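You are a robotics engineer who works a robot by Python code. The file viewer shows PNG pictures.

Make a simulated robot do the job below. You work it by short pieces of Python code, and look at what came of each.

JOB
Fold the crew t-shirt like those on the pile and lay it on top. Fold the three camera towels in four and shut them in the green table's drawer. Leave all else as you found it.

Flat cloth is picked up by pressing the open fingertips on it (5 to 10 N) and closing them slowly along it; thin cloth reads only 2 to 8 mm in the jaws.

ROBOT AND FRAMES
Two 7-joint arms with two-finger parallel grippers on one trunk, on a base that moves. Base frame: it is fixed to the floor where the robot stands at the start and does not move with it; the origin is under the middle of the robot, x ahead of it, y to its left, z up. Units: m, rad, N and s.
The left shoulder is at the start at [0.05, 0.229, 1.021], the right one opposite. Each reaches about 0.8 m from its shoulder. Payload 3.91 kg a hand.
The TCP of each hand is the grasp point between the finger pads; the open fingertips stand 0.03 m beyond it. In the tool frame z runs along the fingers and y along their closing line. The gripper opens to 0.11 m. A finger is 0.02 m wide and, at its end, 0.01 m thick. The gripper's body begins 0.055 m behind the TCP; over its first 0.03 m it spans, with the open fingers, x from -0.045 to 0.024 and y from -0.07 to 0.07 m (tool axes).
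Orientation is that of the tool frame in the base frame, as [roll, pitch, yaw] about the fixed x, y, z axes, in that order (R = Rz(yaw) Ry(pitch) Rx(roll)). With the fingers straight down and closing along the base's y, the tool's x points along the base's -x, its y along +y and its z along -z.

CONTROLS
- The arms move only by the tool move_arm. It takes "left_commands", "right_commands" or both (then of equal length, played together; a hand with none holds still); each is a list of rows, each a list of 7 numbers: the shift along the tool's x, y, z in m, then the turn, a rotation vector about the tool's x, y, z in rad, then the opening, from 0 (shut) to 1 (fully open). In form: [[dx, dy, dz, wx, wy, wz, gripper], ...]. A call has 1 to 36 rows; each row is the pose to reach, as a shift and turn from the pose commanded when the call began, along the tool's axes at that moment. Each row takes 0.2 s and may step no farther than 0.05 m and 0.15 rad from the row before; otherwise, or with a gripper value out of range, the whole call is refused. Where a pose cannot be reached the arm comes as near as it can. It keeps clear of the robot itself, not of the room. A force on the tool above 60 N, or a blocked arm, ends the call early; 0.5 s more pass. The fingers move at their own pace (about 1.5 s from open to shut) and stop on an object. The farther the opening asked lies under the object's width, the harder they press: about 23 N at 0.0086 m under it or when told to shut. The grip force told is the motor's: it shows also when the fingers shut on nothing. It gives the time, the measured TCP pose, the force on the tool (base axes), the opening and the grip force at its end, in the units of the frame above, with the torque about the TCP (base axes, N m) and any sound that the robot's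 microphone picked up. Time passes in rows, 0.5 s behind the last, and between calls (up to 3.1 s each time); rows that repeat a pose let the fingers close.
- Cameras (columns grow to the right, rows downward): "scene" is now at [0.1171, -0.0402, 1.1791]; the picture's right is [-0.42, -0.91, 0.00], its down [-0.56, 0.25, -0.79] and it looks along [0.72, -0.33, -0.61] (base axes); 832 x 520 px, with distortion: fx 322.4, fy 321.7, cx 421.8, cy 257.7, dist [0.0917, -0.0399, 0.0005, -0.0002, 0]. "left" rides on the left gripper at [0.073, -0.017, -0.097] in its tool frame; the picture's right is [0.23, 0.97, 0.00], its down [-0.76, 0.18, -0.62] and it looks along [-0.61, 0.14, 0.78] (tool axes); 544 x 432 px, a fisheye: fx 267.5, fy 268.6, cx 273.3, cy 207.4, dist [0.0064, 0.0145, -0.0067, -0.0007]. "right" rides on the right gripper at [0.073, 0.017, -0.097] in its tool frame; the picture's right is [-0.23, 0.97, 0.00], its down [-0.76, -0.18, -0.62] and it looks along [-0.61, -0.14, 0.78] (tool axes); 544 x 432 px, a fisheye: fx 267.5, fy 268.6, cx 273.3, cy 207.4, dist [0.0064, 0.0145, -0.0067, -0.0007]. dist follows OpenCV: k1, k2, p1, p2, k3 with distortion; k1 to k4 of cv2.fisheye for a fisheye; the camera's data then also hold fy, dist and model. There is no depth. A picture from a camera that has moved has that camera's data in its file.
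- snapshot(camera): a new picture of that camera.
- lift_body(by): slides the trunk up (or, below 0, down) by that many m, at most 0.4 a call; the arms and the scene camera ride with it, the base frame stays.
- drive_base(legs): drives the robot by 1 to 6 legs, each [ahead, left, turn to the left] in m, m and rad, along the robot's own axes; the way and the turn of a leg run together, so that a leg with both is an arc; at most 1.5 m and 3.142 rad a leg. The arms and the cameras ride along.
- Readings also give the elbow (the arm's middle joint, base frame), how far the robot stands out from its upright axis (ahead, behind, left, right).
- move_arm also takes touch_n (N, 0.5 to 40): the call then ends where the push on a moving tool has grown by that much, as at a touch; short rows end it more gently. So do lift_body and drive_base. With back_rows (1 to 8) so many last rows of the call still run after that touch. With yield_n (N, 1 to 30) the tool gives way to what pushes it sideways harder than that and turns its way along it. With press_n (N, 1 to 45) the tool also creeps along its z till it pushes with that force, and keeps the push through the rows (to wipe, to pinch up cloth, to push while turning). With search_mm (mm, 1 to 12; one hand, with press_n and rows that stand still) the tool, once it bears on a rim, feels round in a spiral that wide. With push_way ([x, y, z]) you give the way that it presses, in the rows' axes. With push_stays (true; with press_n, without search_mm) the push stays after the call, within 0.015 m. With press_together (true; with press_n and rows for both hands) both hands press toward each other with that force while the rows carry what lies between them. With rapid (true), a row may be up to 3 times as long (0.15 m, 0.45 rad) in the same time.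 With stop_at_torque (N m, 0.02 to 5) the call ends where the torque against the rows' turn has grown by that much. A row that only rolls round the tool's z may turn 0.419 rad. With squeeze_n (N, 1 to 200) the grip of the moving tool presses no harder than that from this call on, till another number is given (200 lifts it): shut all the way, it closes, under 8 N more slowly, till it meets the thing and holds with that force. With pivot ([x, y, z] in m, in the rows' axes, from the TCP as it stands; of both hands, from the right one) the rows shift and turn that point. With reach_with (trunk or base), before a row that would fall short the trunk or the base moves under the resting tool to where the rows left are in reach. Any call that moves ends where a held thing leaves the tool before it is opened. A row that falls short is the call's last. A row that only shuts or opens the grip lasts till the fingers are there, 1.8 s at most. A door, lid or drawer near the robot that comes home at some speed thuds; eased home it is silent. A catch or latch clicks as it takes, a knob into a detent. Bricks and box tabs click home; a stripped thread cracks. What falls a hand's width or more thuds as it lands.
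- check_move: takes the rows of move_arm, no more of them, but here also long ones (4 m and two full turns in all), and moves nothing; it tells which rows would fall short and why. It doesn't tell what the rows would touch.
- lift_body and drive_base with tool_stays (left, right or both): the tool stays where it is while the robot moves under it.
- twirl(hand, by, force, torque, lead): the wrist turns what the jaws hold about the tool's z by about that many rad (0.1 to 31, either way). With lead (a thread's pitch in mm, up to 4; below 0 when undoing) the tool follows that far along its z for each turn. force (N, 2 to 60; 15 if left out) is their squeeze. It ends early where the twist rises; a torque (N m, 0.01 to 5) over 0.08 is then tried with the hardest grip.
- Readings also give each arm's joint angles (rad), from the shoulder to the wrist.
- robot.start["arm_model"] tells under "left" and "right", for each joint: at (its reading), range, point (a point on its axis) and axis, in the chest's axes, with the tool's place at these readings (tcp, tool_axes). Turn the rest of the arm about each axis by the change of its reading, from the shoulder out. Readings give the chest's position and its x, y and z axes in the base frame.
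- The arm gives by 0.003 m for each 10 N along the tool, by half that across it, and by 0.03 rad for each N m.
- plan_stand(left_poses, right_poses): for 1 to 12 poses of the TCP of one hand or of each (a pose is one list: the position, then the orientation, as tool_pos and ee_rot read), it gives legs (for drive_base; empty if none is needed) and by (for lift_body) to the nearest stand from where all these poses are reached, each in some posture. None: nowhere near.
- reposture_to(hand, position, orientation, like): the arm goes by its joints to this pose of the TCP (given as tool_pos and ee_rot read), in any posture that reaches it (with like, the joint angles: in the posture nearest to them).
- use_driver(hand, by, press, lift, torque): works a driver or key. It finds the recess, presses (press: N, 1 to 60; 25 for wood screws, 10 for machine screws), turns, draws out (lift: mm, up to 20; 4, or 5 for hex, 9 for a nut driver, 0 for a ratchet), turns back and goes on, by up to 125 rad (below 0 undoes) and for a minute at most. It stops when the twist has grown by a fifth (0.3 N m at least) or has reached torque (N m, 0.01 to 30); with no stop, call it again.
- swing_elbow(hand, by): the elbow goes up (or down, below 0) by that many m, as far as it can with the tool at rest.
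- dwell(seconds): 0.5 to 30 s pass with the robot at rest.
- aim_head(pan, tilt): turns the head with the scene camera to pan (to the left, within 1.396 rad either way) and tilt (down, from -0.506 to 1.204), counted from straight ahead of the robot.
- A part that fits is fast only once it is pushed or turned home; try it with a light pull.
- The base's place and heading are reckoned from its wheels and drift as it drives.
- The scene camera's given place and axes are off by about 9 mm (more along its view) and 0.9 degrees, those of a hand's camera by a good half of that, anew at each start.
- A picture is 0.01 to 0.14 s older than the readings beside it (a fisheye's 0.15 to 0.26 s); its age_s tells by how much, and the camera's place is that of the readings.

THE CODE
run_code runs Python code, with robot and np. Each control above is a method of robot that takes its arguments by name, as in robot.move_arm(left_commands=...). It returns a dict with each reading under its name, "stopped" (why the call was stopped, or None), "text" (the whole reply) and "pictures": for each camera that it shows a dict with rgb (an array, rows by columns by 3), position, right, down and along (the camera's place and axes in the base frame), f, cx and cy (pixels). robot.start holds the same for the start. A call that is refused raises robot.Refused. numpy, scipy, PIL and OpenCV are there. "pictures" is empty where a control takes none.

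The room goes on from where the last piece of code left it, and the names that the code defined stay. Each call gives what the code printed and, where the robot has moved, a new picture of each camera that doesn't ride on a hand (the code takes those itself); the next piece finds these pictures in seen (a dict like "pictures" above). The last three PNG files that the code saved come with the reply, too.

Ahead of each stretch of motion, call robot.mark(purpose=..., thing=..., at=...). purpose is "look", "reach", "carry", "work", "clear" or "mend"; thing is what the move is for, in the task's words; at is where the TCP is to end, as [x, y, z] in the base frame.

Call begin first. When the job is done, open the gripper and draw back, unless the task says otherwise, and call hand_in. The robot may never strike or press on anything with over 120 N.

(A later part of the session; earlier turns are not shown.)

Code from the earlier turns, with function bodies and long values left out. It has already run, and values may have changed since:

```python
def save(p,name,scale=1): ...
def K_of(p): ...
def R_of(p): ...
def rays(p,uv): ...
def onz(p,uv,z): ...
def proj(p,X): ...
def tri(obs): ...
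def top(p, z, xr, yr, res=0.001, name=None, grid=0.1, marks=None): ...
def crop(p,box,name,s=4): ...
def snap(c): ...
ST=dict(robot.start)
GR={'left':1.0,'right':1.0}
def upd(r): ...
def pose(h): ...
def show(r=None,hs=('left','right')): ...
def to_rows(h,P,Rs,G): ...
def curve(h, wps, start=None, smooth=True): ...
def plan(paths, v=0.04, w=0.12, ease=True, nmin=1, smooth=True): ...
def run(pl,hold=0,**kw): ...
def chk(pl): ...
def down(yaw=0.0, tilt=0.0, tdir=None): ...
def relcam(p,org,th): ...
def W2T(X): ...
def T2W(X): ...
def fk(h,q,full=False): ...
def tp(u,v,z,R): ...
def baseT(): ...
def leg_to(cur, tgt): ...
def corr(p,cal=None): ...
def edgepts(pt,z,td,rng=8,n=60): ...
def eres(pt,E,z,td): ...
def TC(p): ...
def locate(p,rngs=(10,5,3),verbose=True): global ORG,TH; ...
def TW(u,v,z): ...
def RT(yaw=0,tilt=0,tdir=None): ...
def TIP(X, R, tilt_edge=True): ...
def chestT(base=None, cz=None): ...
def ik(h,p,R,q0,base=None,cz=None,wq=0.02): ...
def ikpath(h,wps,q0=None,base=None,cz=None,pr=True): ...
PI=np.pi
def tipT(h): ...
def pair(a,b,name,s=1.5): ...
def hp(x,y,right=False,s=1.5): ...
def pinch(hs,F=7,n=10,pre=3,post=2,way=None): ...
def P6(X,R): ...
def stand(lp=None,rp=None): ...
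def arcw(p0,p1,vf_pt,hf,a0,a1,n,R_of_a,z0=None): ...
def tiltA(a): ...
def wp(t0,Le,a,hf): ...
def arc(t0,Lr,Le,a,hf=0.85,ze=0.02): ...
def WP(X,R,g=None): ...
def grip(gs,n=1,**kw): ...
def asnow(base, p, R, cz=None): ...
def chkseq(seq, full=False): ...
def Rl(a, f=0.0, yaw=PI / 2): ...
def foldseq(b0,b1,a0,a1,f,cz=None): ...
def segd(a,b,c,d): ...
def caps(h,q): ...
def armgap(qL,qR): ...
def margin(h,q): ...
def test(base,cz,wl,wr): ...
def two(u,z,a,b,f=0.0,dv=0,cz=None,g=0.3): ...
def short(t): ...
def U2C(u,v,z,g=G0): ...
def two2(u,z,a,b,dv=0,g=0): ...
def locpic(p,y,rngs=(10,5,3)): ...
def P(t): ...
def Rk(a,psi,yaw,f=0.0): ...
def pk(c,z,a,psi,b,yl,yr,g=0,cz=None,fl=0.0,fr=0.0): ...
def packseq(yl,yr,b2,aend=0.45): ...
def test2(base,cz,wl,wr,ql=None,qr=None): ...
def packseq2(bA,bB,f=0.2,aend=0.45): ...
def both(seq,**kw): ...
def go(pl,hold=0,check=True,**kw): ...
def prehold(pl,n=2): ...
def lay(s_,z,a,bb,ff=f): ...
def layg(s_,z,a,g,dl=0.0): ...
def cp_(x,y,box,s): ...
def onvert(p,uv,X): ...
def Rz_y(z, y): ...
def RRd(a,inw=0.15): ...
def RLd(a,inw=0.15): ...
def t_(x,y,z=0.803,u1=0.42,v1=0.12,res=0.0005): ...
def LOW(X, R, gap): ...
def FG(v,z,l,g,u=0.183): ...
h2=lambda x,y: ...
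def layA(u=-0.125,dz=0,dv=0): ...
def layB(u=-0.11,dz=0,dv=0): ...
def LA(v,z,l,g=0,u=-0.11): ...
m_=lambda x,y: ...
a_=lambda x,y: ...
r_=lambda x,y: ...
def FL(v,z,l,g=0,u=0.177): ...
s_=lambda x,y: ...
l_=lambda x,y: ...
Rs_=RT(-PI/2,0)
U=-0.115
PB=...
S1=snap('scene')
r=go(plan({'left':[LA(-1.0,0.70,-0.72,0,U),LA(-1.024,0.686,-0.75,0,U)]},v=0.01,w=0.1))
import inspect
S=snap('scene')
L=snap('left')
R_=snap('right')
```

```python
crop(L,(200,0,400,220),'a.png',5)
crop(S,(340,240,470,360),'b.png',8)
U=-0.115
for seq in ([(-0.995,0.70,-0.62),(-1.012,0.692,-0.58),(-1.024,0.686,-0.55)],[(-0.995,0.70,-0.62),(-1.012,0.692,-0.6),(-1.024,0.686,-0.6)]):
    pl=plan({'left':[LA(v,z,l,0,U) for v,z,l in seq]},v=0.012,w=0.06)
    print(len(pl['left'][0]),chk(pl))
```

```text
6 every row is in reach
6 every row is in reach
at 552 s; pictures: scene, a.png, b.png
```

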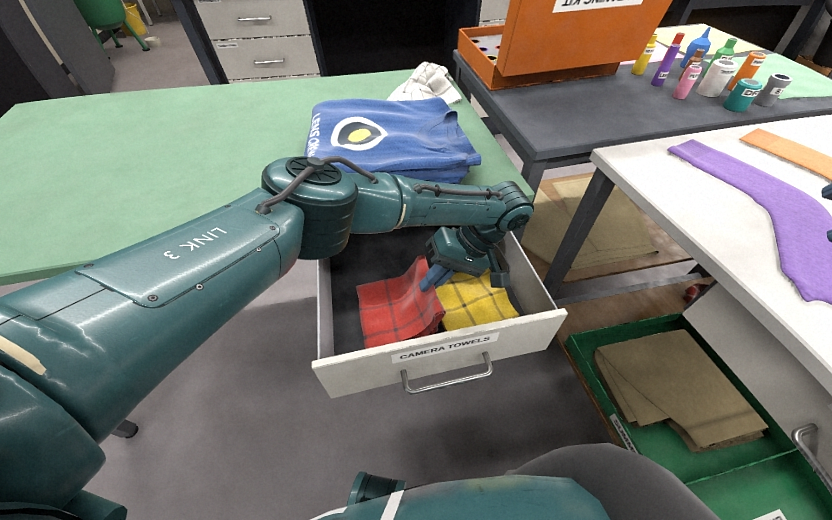

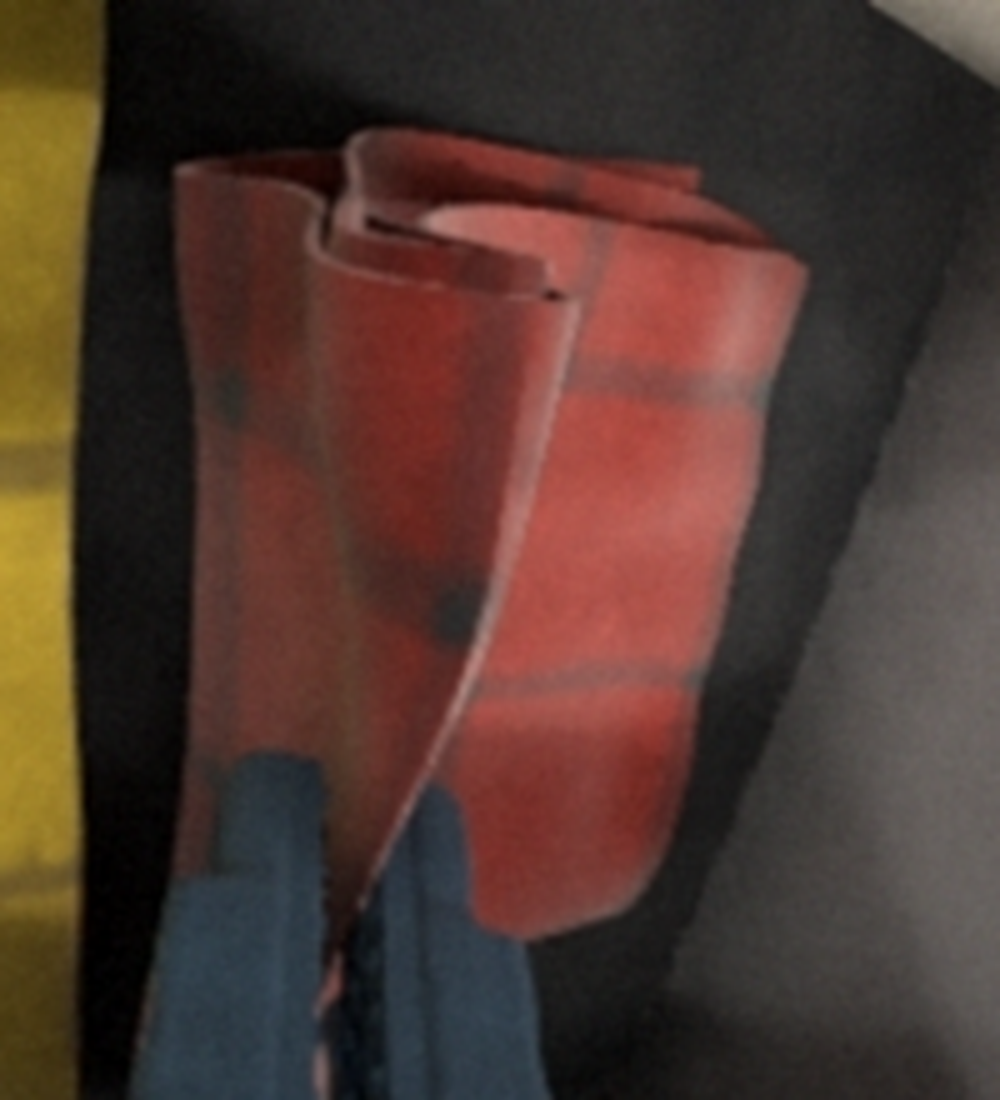

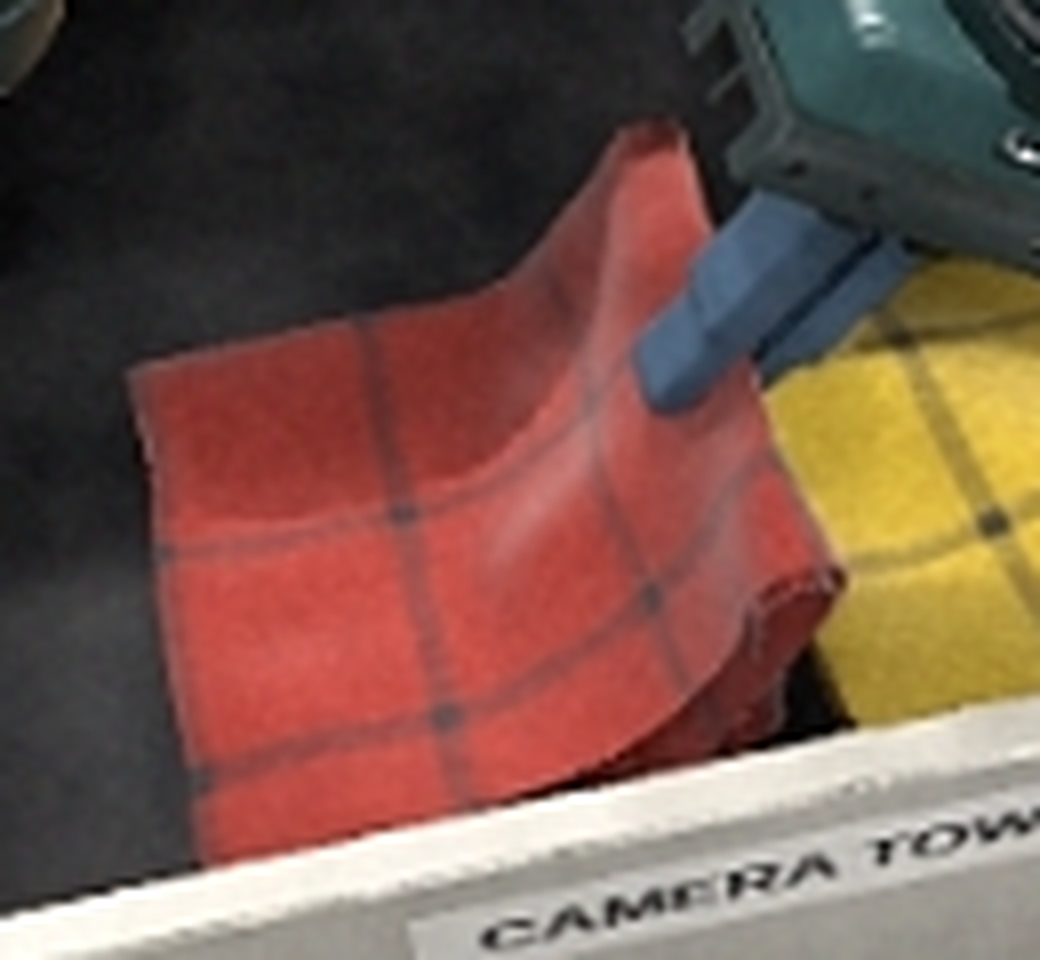

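```python
robot.mark(purpose='carry',thing='red camera towel',at=list(map(float,TIP([U,-1.024,0.686],RT(0,-0.62,-PI/2)))))
pl=plan({'left':[LA(v,z,l,0,U) for v,z,l in [(-0.995,0.70,-0.63),(-1.012,0.692,-0.61),(-1.024,0.686,-0.6)]]},v=0.012,w=0.06)
r=go(pl); show(r,('left',)); print(tipT('left'))
S=snap('scene'); L=snap('left')
crop(L,(150,0,450,250),'a.png',4)
crop(S,(340,240,520,360),'b.png',6)
top(TC(S),0.657,(-0.32,0.05),(-1.25,-0.72),0.0006,'t.png',0.05)
```

```text
t 553.3 stopped: None base [0.0558, -0.2567, -0.607] chest [0.0552, -0.2568, 1.0834]
  left [0.5115, -0.4858, 0.7104] [2.538, 0.0, 3.014] F [-0.1, 0.4, -0.4] gap 0.0045 gf 22.2 q [1.223, -0.241, -1.834, 0.407, 1.365, -1.752, 1.19]
[-0.1148982  -1.0230594   0.68570095]
at 553 s; pictures: scene, a.png, b.png, t.png
```

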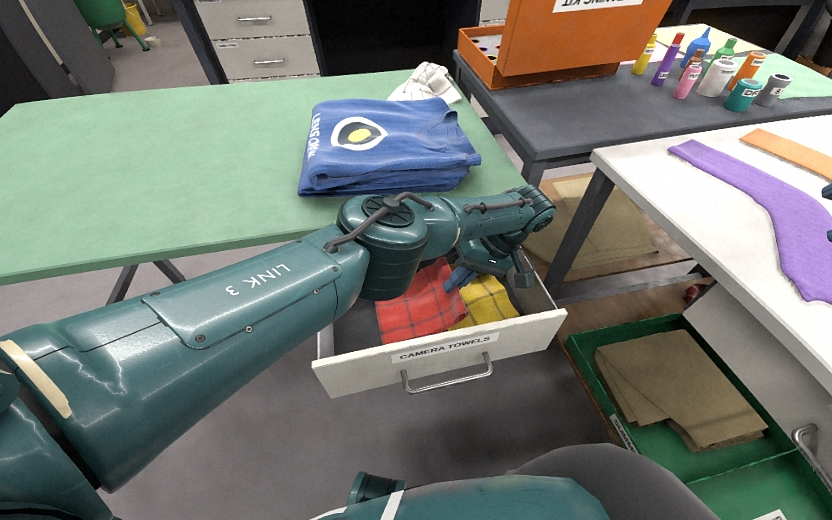

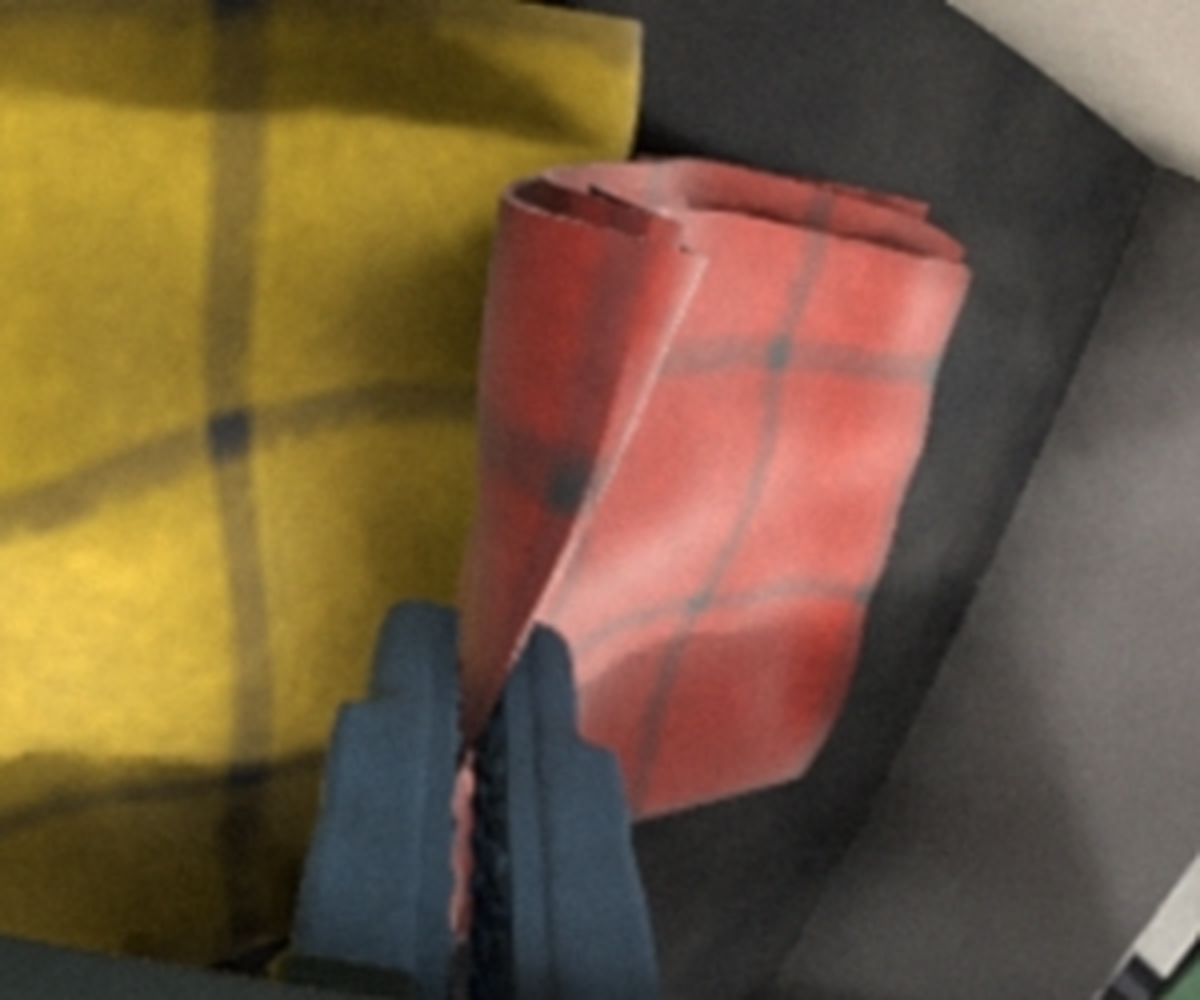

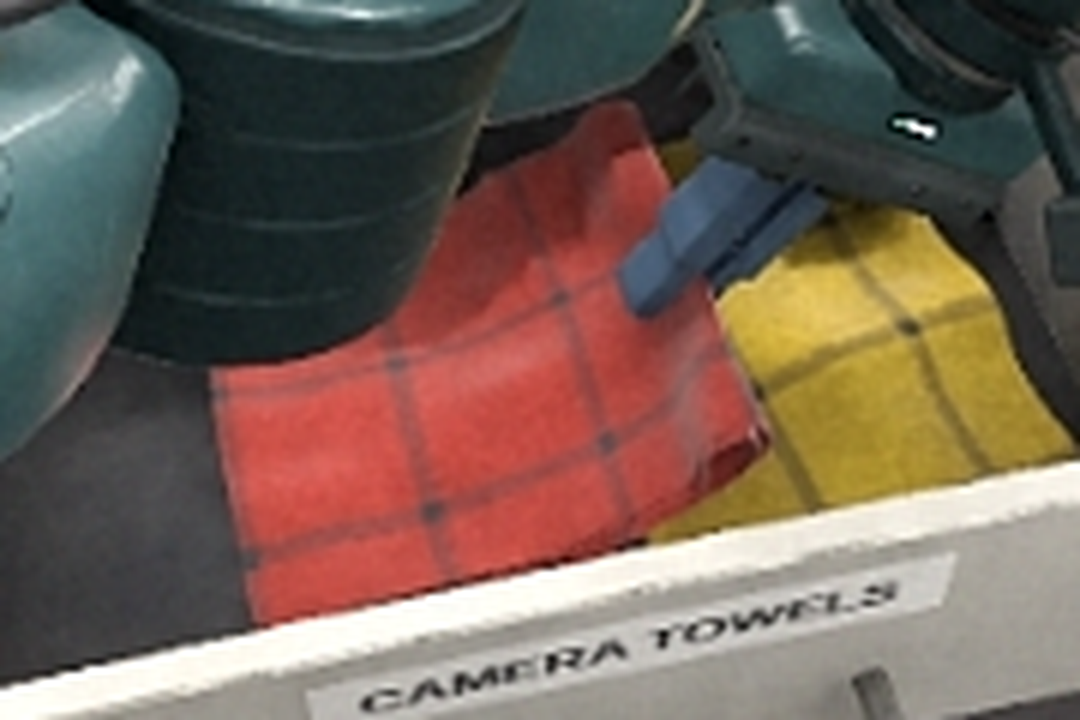

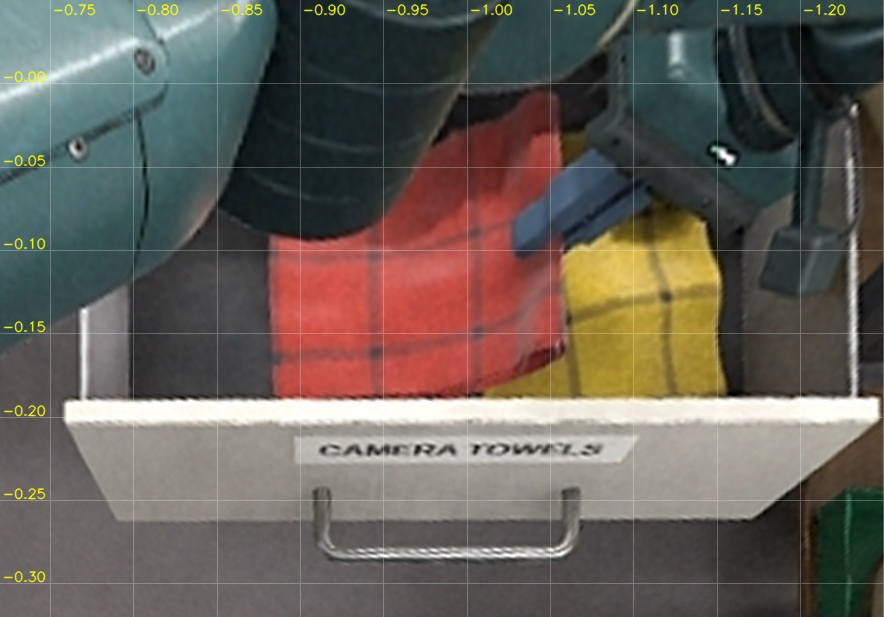

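```python
pl=plan({'left':[LA(-1.030,0.686,-0.6,0.13,U),LA(-1.048,0.692,-0.52,0.13,U),LA(-1.060,0.715,-0.42,0.13,U),LA(-1.035,0.76,-0.3,0.2,U)]},v=0.016,w=0.08)
print(len(pl['left'][0]),chk(pl))
```

```text
8 every row is in reach
at 553 s; pictures: scene
```

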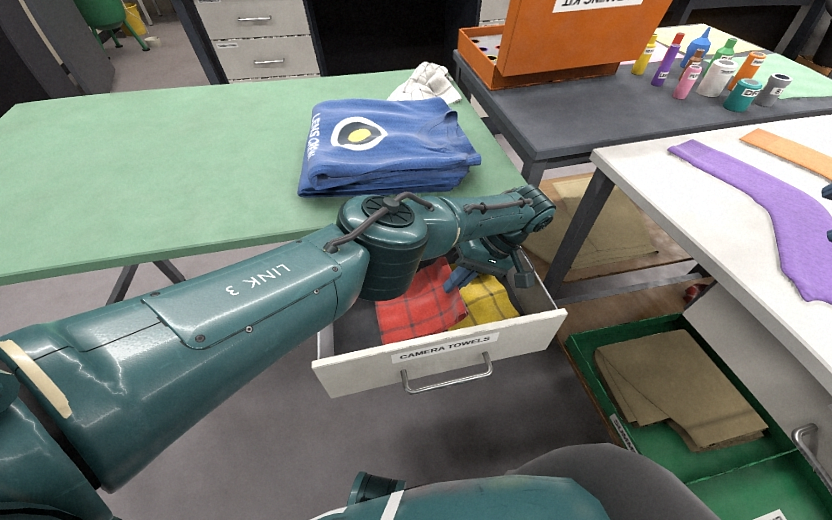

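```python
robot.mark(purpose='clear',thing='red camera towel',at=list(map(float,TIP([U,-1.0,0.77],RT(0,-0.15,-PI/2)))))
grip({'left':0.13})
pl=plan({'left':[LA(-1.040,0.692,-0.5,0.13,U),LA(-1.054,0.712,-0.38,0.13,U),LA(-1.04,0.75,-0.25,0.2,U),WP([U,-0.98,0.78],RT(-0.5,-0.1,-PI/2),0.3)]},v=0.02,w=0.1)
r=go(pl); show(r,('left',)); print(tipT('left'))
S=snap('scene'); L=snap('left')
save(L,'a.png',2)
crop(S,(340,240,520,360),'b.png',6)
top(TC(L),0.657,(-0.26,0.05),(-1.2,-0.76),0.0005,'t.png',0.05)
```

```text
t 556.3 stopped: None base [0.0558, -0.2567, -0.607] chest [0.0552, -0.2567, 1.0841]
  left [0.5191, -0.4302, 0.8103] [3.058, -0.049, 2.515] F [-0.3, 0.0, -0.6] gap 0.033 gf 0.0 q [1.443, 0.485, -1.66, 1.548, 1.461, -1.518, 1.052]
[-0.11463884 -0.98107138  0.78044064]
at 556 s; pictures: scene, a.png, b.png, t.png
```

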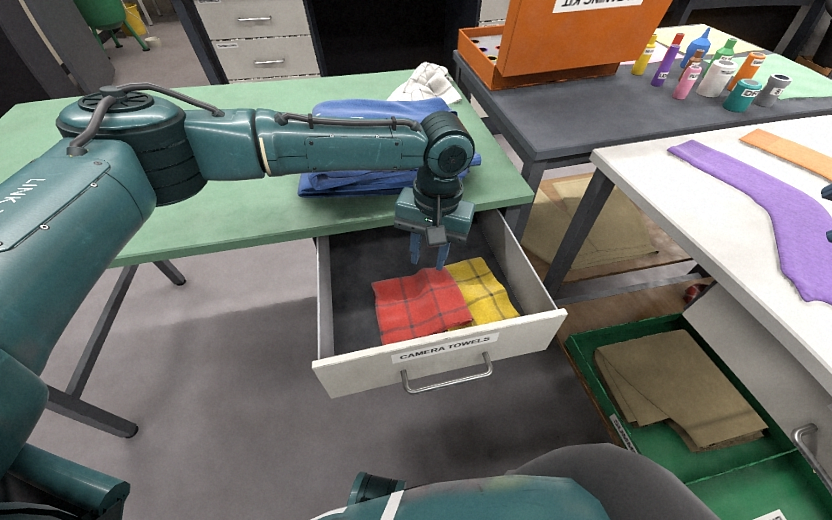

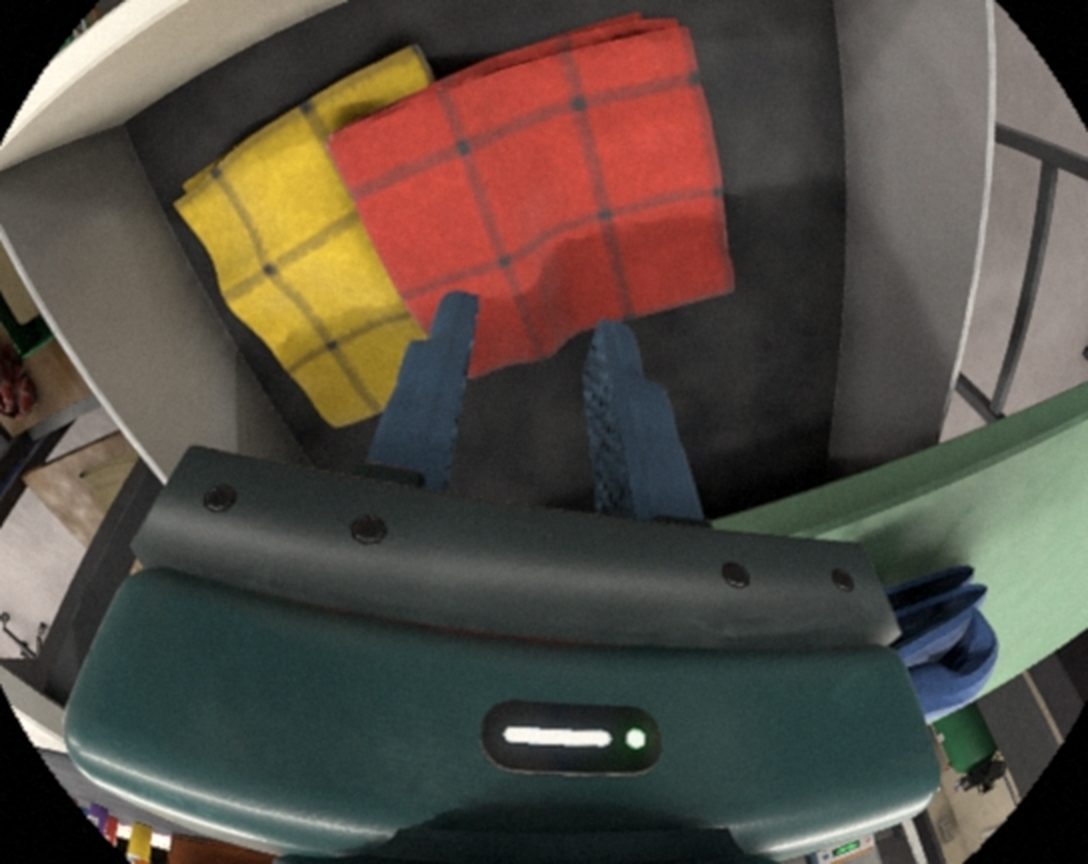

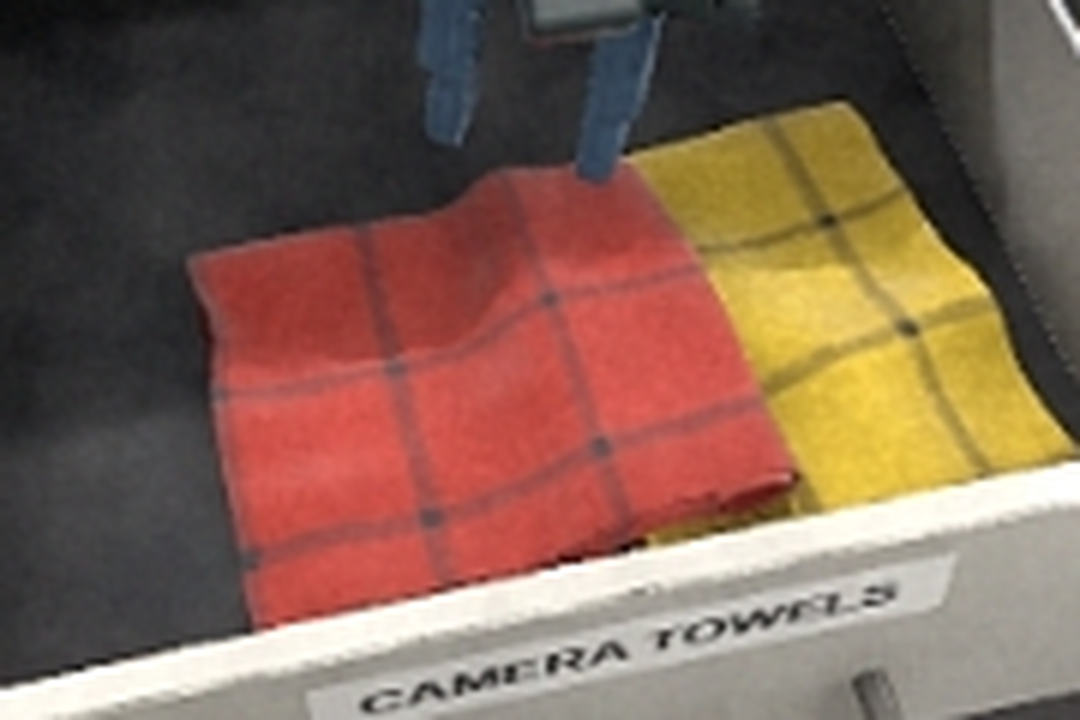

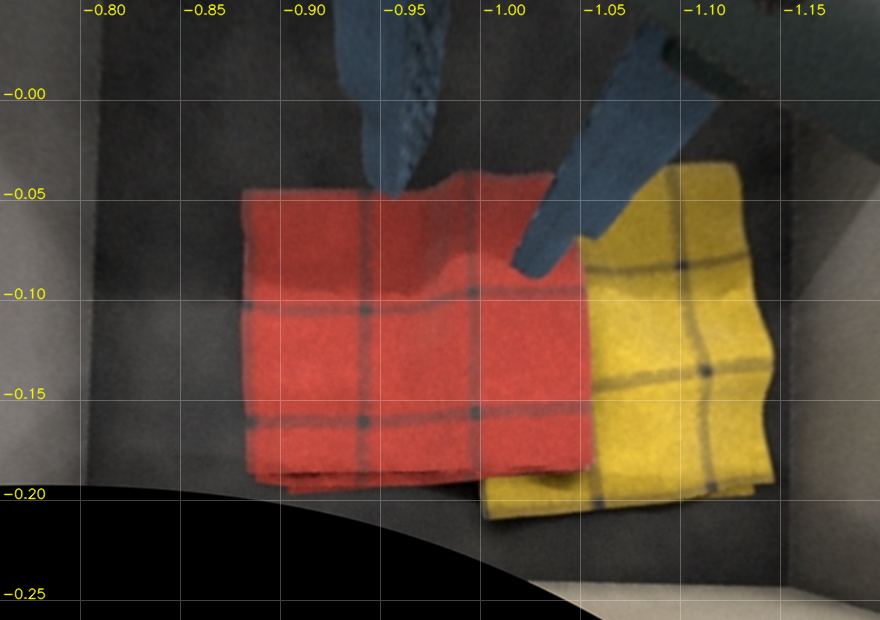

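```python
robot.mark(purpose='reach',thing='red camera towel',at=list(map(float,TIP([U,-0.93,0.658],Rs_))))
pl=plan({'left':[WP([U,-0.945,0.745],RT(-1.2,0),0.55),WP([U,-0.93,0.70],Rs_,0.62),WP([U,-0.93,0.672],Rs_,0.62)]},v=0.03,w=0.13)
r=go(pl); show(r,('left',))
pl=plan({'left':[WP([U,-0.93,0.650],Rs_,0.62)]},v=0.004,ease=False)
r=go(pl,touch_n=2.0); show(r,('left',)); print(tipT('left'))
L=snap('left'); save(L,'a.png',2)
```

```text
t 559.0 stopped: None base [0.0558, -0.2567, -0.607] chest [0.0551, -0.2566, 1.0831]
  left [0.5261, -0.3756, 0.7016] [3.14, -0.007, 1.454] F [0.2, -0.1, -0.3] gap 0.0673 gf 0.1 q [1.286, 0.641, -1.791, 1.607, 1.309, -1.204, -0.04]
STOPPED stopped in row 6 (left hand): the force on the tool changed by as much as was asked; the commanded pose now lies on the row's line, as far along as the tool got
t 560.8 stopped: stopped in row 6 (left hand): the force on the tool changed by as much as was asked; the commanded pose now lies on the row's line, as far along as the tool got base [0.0558, -0.2567, -0.607] chest [0.055, -0.2565, 1.083]
  left [0.5258, -0.3767, 0.6858] [-3.14, 0.002, 1.456] F [0.0, 0.2, 1.1] gap 0.0673 gf 0.1 q [1.251, 0.627, -1.792, 1.573, 1.292, -1.171, -0.051]
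[-0.11490287 -0.93011502  0.6558001 ]
at 561 s; pictures: scene, a.png
```

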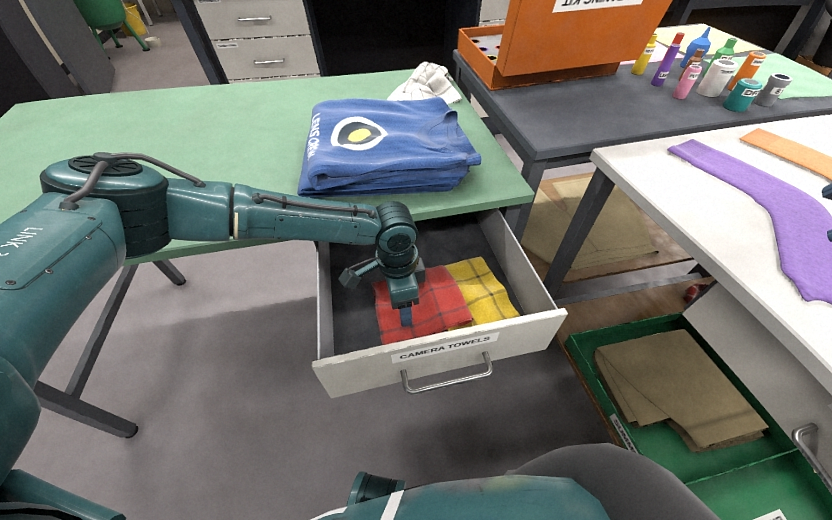

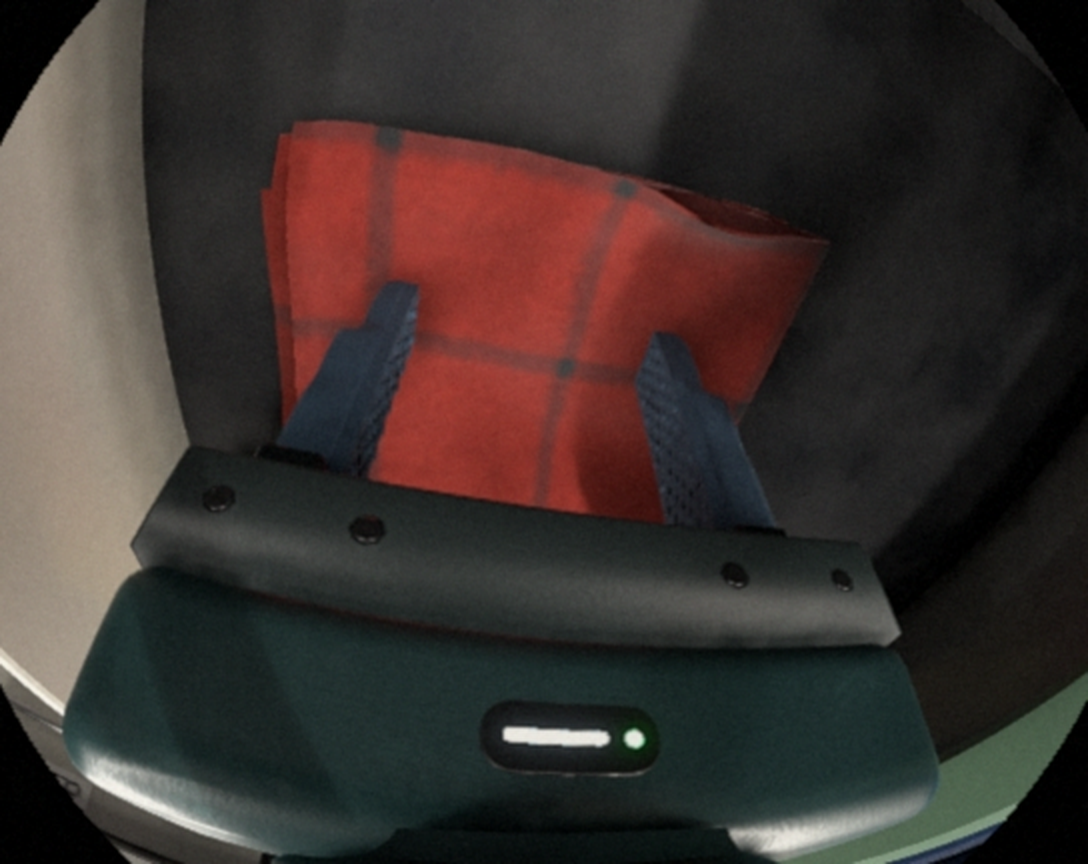

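```python
robot.mark(purpose='work',thing='red camera towel',at=list(map(float,TIP([U,-0.868,0.656],Rs_))))
pl=plan({'left':[WP([U,-0.905,0.6555],Rs_,0.62)]},v=0.007,ease=False)
r=go(pl,press_n=2.5); show(r,('left',)); print(tipT('left'))
L=snap('left'); save(L,'a.png',2); S=snap('scene'); crop(S,(340,240,520,360),'b.png',6)
```

```text
t 562.0 stopped: None base [0.0558, -0.2567, -0.607] chest [0.0549, -0.2565, 1.0831]
  left [0.5282, -0.3515, 0.6856] [-3.14, 0.003, 1.454] F [0.0, -0.9, 2.4] gap 0.0673 gf 0.0 q [1.246, 0.705, -1.796, 1.637, 1.274, -1.159, -0.059]
[-0.11579916 -0.90484677  0.65560017]
at 562 s; pictures: scene, a.png, b.png
```

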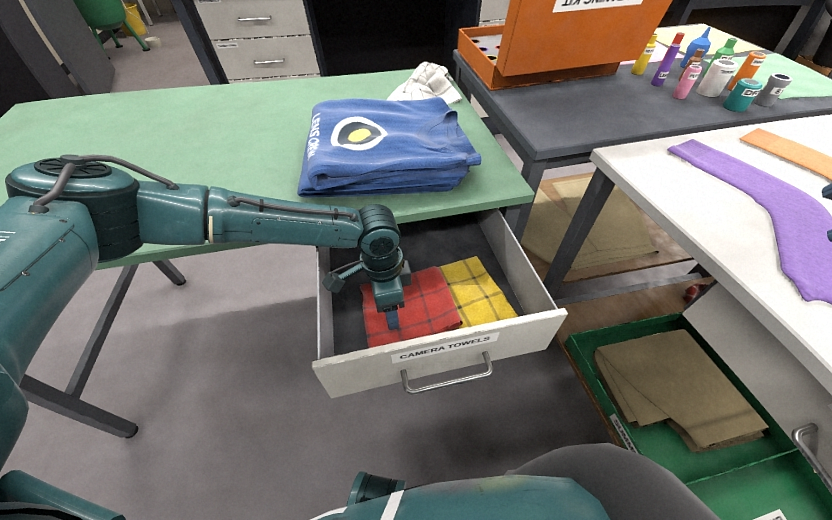

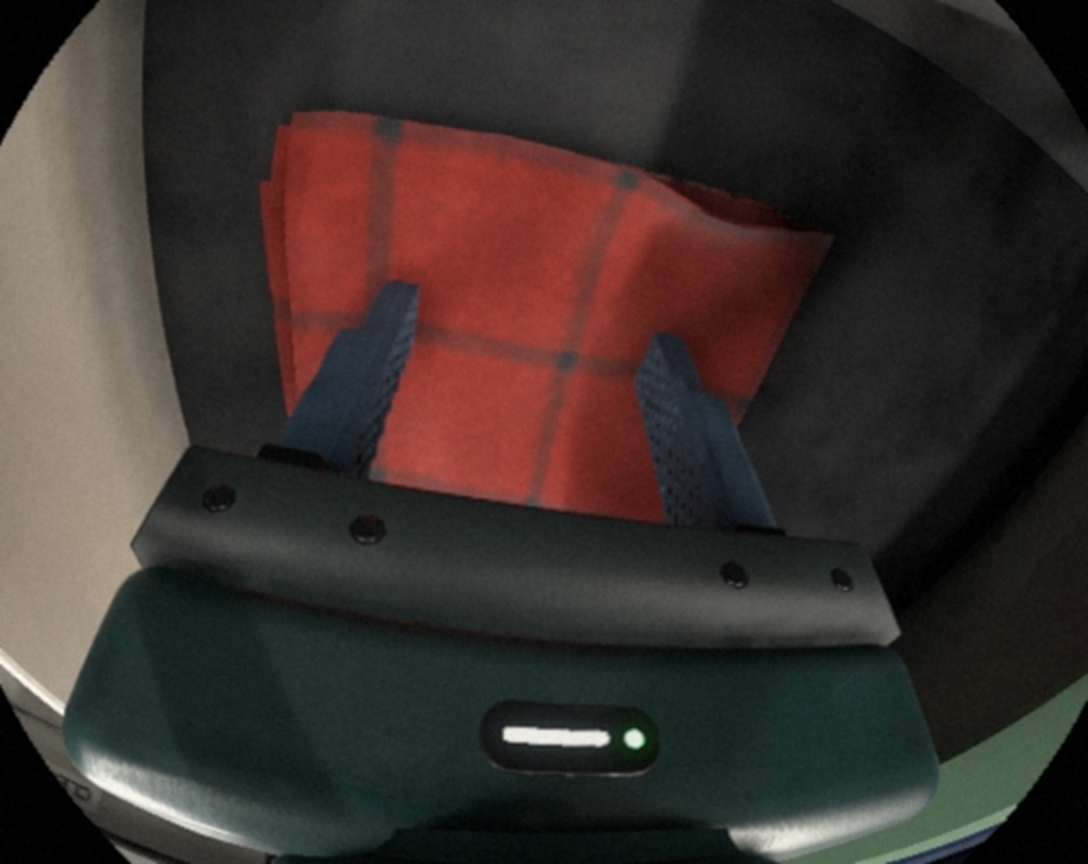

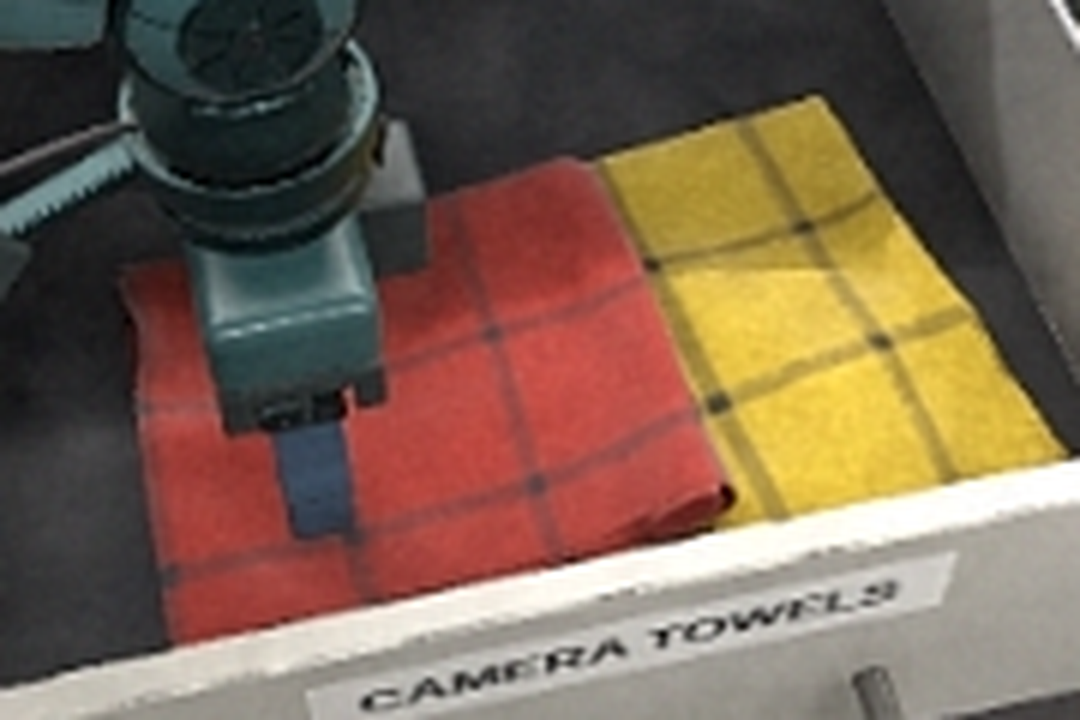

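```python
pl=plan({'left':[WP([U,-0.868,0.6555],Rs_,0.62)]},v=0.008,ease=False)
r=go(pl,press_n=2.5); show(r,('left',)); print(tipT('left'))
robot.mark(purpose='clear',thing='red camera towel',at=list(map(float,TIP([U,-0.86,0.78],RT(-1.0,0)))))
pl=plan({'left':[WP([U,-0.868,0.685],Rs_,0.62),WP([U,-0.865,0.78],RT(-1.0,0),0.4)]},v=0.035,w=0.13)
r=go(pl); show(r,('left',))
L=snap('left'); save(L,'a.png',2); S=snap('scene'); crop(S,(340,240,520,360),'b.png',6)
top(TC(L),0.657,(-0.26,0.05),(-1.2,-0.76),0.0005,'t.png',0.05)
```

```text
t 563.5 stopped: None base [0.0558, -0.2567, -0.607] chest [0.0549, -0.2566, 1.0831]
  left [0.5341, -0.3157, 0.6855] [-3.141, -0.004, 1.454] F [-0.2, -0.4, 3.1] gap 0.0673 gf 0.1 q [1.239, 0.81, -1.803, 1.707, 1.255, -1.148, -0.089]
[-0.11457637 -0.86837318  0.65550025]
t 565.5 stopped: None base [0.0558, -0.2567, -0.607] chest [0.0551, -0.2566, 1.0829]
  left [0.5336, -0.3111, 0.809] [3.138, 0.007, 2.01] F [-0.4, 0.0, -0.4] gap 0.043 gf 0.1 q [1.429, 0.932, -1.67, 1.922, 1.41, -1.396, 0.482]
at 566 s; pictures: scene, a.png, b.png, t.png
```

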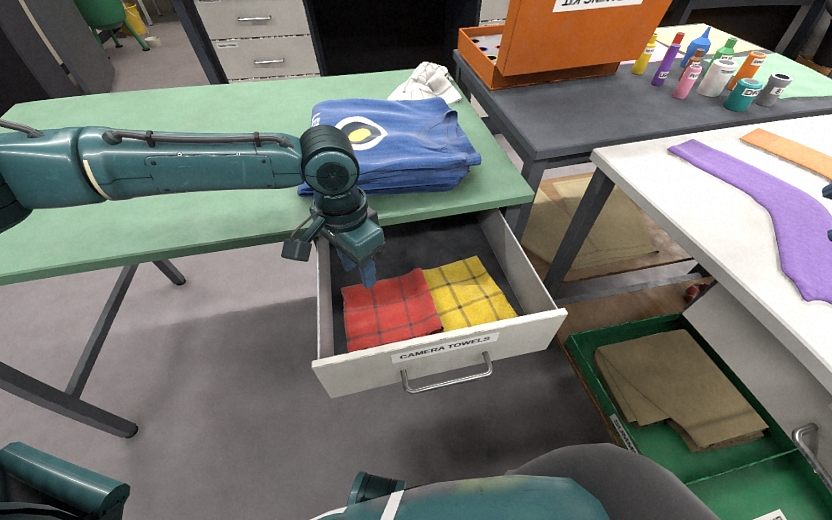

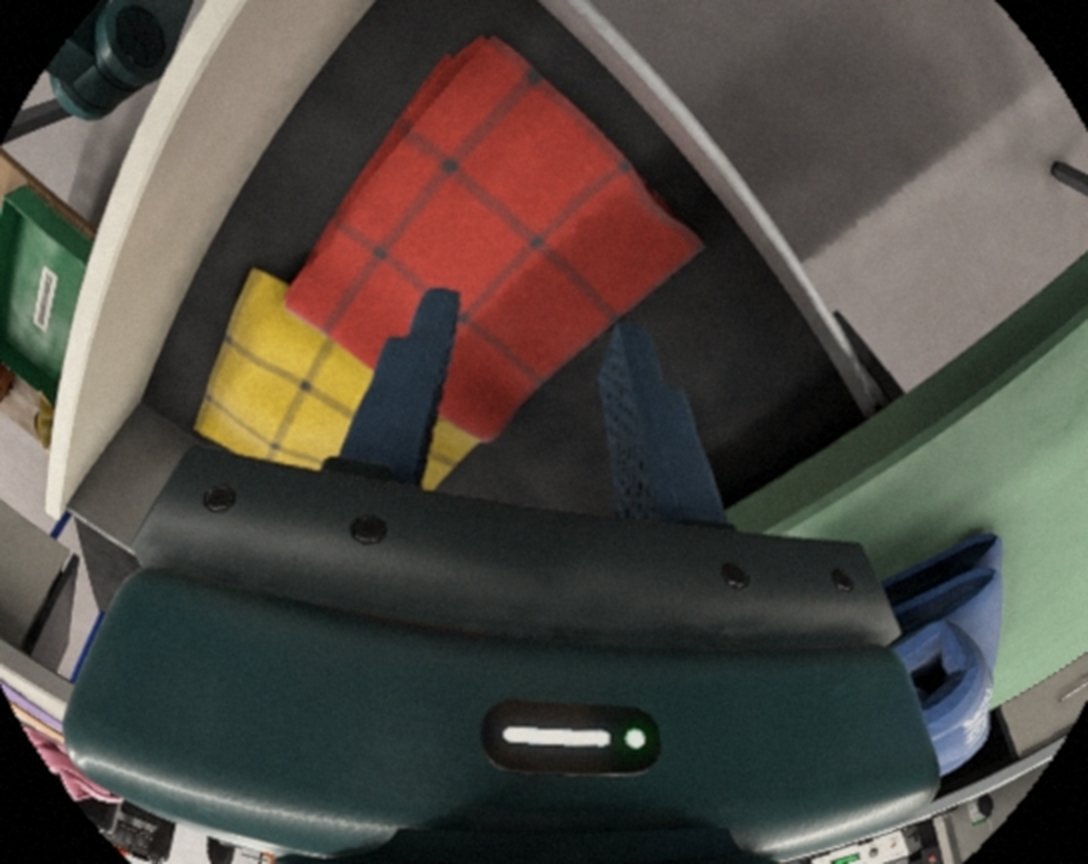

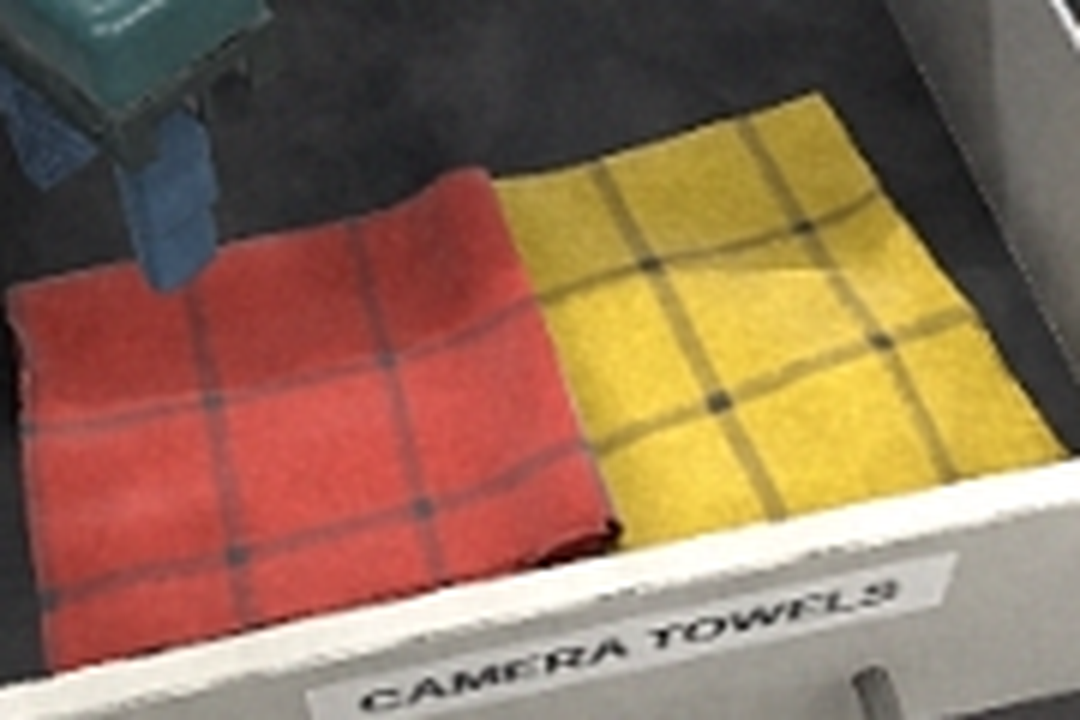

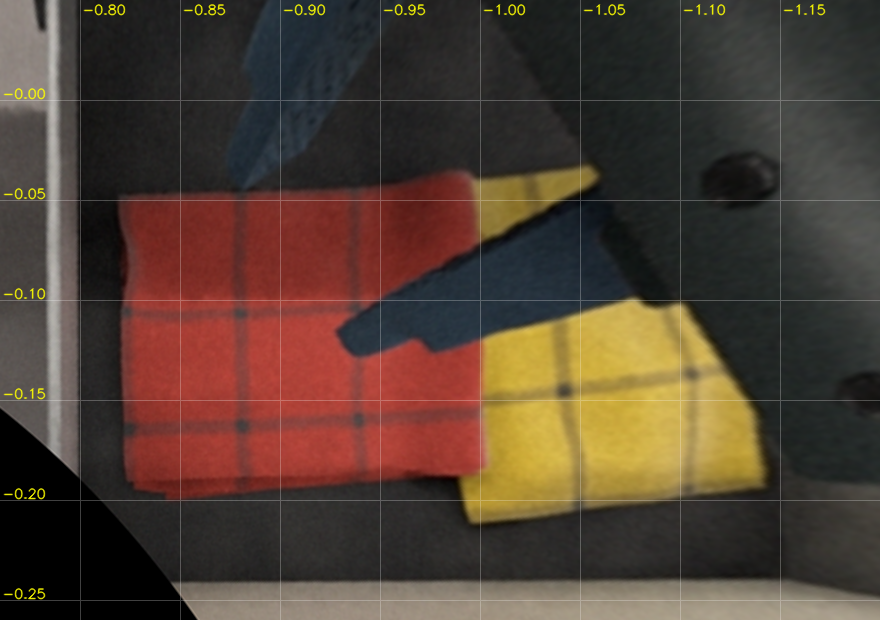

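```python
SW0=TC(snap('scene'))
crop(SW0,(370,45,480,120),'a.png',10)
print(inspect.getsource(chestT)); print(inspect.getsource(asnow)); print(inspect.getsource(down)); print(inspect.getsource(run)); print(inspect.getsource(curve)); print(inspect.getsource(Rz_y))
print(ST['text'] if 'text' in ST else '')
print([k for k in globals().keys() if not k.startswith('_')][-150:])
```

```text
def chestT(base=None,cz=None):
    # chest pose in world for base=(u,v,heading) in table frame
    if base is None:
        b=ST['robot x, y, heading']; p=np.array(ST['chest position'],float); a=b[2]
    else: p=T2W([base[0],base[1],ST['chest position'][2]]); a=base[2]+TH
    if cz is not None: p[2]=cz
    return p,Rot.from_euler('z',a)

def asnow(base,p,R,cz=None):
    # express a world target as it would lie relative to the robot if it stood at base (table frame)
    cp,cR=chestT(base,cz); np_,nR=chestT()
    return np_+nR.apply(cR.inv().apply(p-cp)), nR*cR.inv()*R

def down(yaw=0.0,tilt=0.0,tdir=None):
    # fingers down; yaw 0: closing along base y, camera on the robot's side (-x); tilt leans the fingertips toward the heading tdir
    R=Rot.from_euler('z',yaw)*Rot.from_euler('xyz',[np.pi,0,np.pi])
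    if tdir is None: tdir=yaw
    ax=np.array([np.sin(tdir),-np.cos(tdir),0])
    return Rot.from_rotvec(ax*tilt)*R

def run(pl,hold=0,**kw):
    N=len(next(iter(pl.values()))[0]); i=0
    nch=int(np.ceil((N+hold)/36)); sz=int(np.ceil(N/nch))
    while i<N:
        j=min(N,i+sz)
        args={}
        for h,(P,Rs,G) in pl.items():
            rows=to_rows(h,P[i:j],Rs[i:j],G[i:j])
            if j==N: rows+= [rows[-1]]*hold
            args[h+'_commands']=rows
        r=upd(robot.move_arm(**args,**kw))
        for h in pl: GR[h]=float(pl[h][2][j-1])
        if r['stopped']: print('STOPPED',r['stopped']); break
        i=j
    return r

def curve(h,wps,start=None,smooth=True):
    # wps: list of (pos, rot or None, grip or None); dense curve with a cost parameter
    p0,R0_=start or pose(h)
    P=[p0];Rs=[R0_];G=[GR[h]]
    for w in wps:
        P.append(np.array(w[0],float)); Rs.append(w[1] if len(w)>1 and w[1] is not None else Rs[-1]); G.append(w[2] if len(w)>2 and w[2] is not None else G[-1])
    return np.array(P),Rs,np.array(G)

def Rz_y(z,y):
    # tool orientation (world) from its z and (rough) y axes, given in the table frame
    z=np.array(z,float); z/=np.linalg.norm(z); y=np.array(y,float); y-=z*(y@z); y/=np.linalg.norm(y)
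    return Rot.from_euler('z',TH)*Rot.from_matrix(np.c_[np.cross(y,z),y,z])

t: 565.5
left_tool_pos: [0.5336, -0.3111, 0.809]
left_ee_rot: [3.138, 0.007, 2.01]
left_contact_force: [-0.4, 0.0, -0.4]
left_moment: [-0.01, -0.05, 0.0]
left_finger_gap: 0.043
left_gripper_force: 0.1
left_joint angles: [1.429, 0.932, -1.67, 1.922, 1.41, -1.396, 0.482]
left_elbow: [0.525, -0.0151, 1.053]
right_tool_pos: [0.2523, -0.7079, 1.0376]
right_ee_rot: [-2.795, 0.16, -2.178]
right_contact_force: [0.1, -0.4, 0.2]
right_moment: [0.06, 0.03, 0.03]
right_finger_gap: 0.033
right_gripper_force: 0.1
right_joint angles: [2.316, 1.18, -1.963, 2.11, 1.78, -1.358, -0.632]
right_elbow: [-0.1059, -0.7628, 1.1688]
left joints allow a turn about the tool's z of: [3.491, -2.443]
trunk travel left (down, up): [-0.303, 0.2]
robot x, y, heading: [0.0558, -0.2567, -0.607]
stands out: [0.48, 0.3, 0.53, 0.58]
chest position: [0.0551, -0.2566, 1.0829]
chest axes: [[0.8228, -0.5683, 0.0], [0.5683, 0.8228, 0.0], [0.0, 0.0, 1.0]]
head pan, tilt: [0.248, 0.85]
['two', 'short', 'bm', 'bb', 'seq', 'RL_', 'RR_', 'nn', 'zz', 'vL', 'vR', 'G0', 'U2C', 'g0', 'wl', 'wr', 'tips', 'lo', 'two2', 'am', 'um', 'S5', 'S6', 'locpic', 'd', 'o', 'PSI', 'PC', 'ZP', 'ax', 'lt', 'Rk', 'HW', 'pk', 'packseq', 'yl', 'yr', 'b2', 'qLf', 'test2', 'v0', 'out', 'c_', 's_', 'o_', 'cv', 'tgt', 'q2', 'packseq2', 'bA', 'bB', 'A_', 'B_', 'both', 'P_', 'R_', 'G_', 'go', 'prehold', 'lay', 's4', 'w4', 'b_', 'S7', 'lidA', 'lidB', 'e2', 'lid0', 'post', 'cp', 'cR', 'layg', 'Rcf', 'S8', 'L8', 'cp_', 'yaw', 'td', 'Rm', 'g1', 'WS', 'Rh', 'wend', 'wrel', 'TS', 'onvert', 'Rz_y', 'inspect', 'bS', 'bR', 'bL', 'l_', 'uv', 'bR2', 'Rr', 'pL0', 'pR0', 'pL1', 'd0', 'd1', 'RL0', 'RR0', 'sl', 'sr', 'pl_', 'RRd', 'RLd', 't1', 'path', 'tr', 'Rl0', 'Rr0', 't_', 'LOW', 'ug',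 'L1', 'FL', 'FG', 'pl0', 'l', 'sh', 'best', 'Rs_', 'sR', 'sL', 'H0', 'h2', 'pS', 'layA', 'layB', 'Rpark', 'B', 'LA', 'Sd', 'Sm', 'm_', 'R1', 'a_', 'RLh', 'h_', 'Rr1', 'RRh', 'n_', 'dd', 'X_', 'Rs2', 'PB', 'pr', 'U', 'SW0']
at 566 s; pictures: a.png
```

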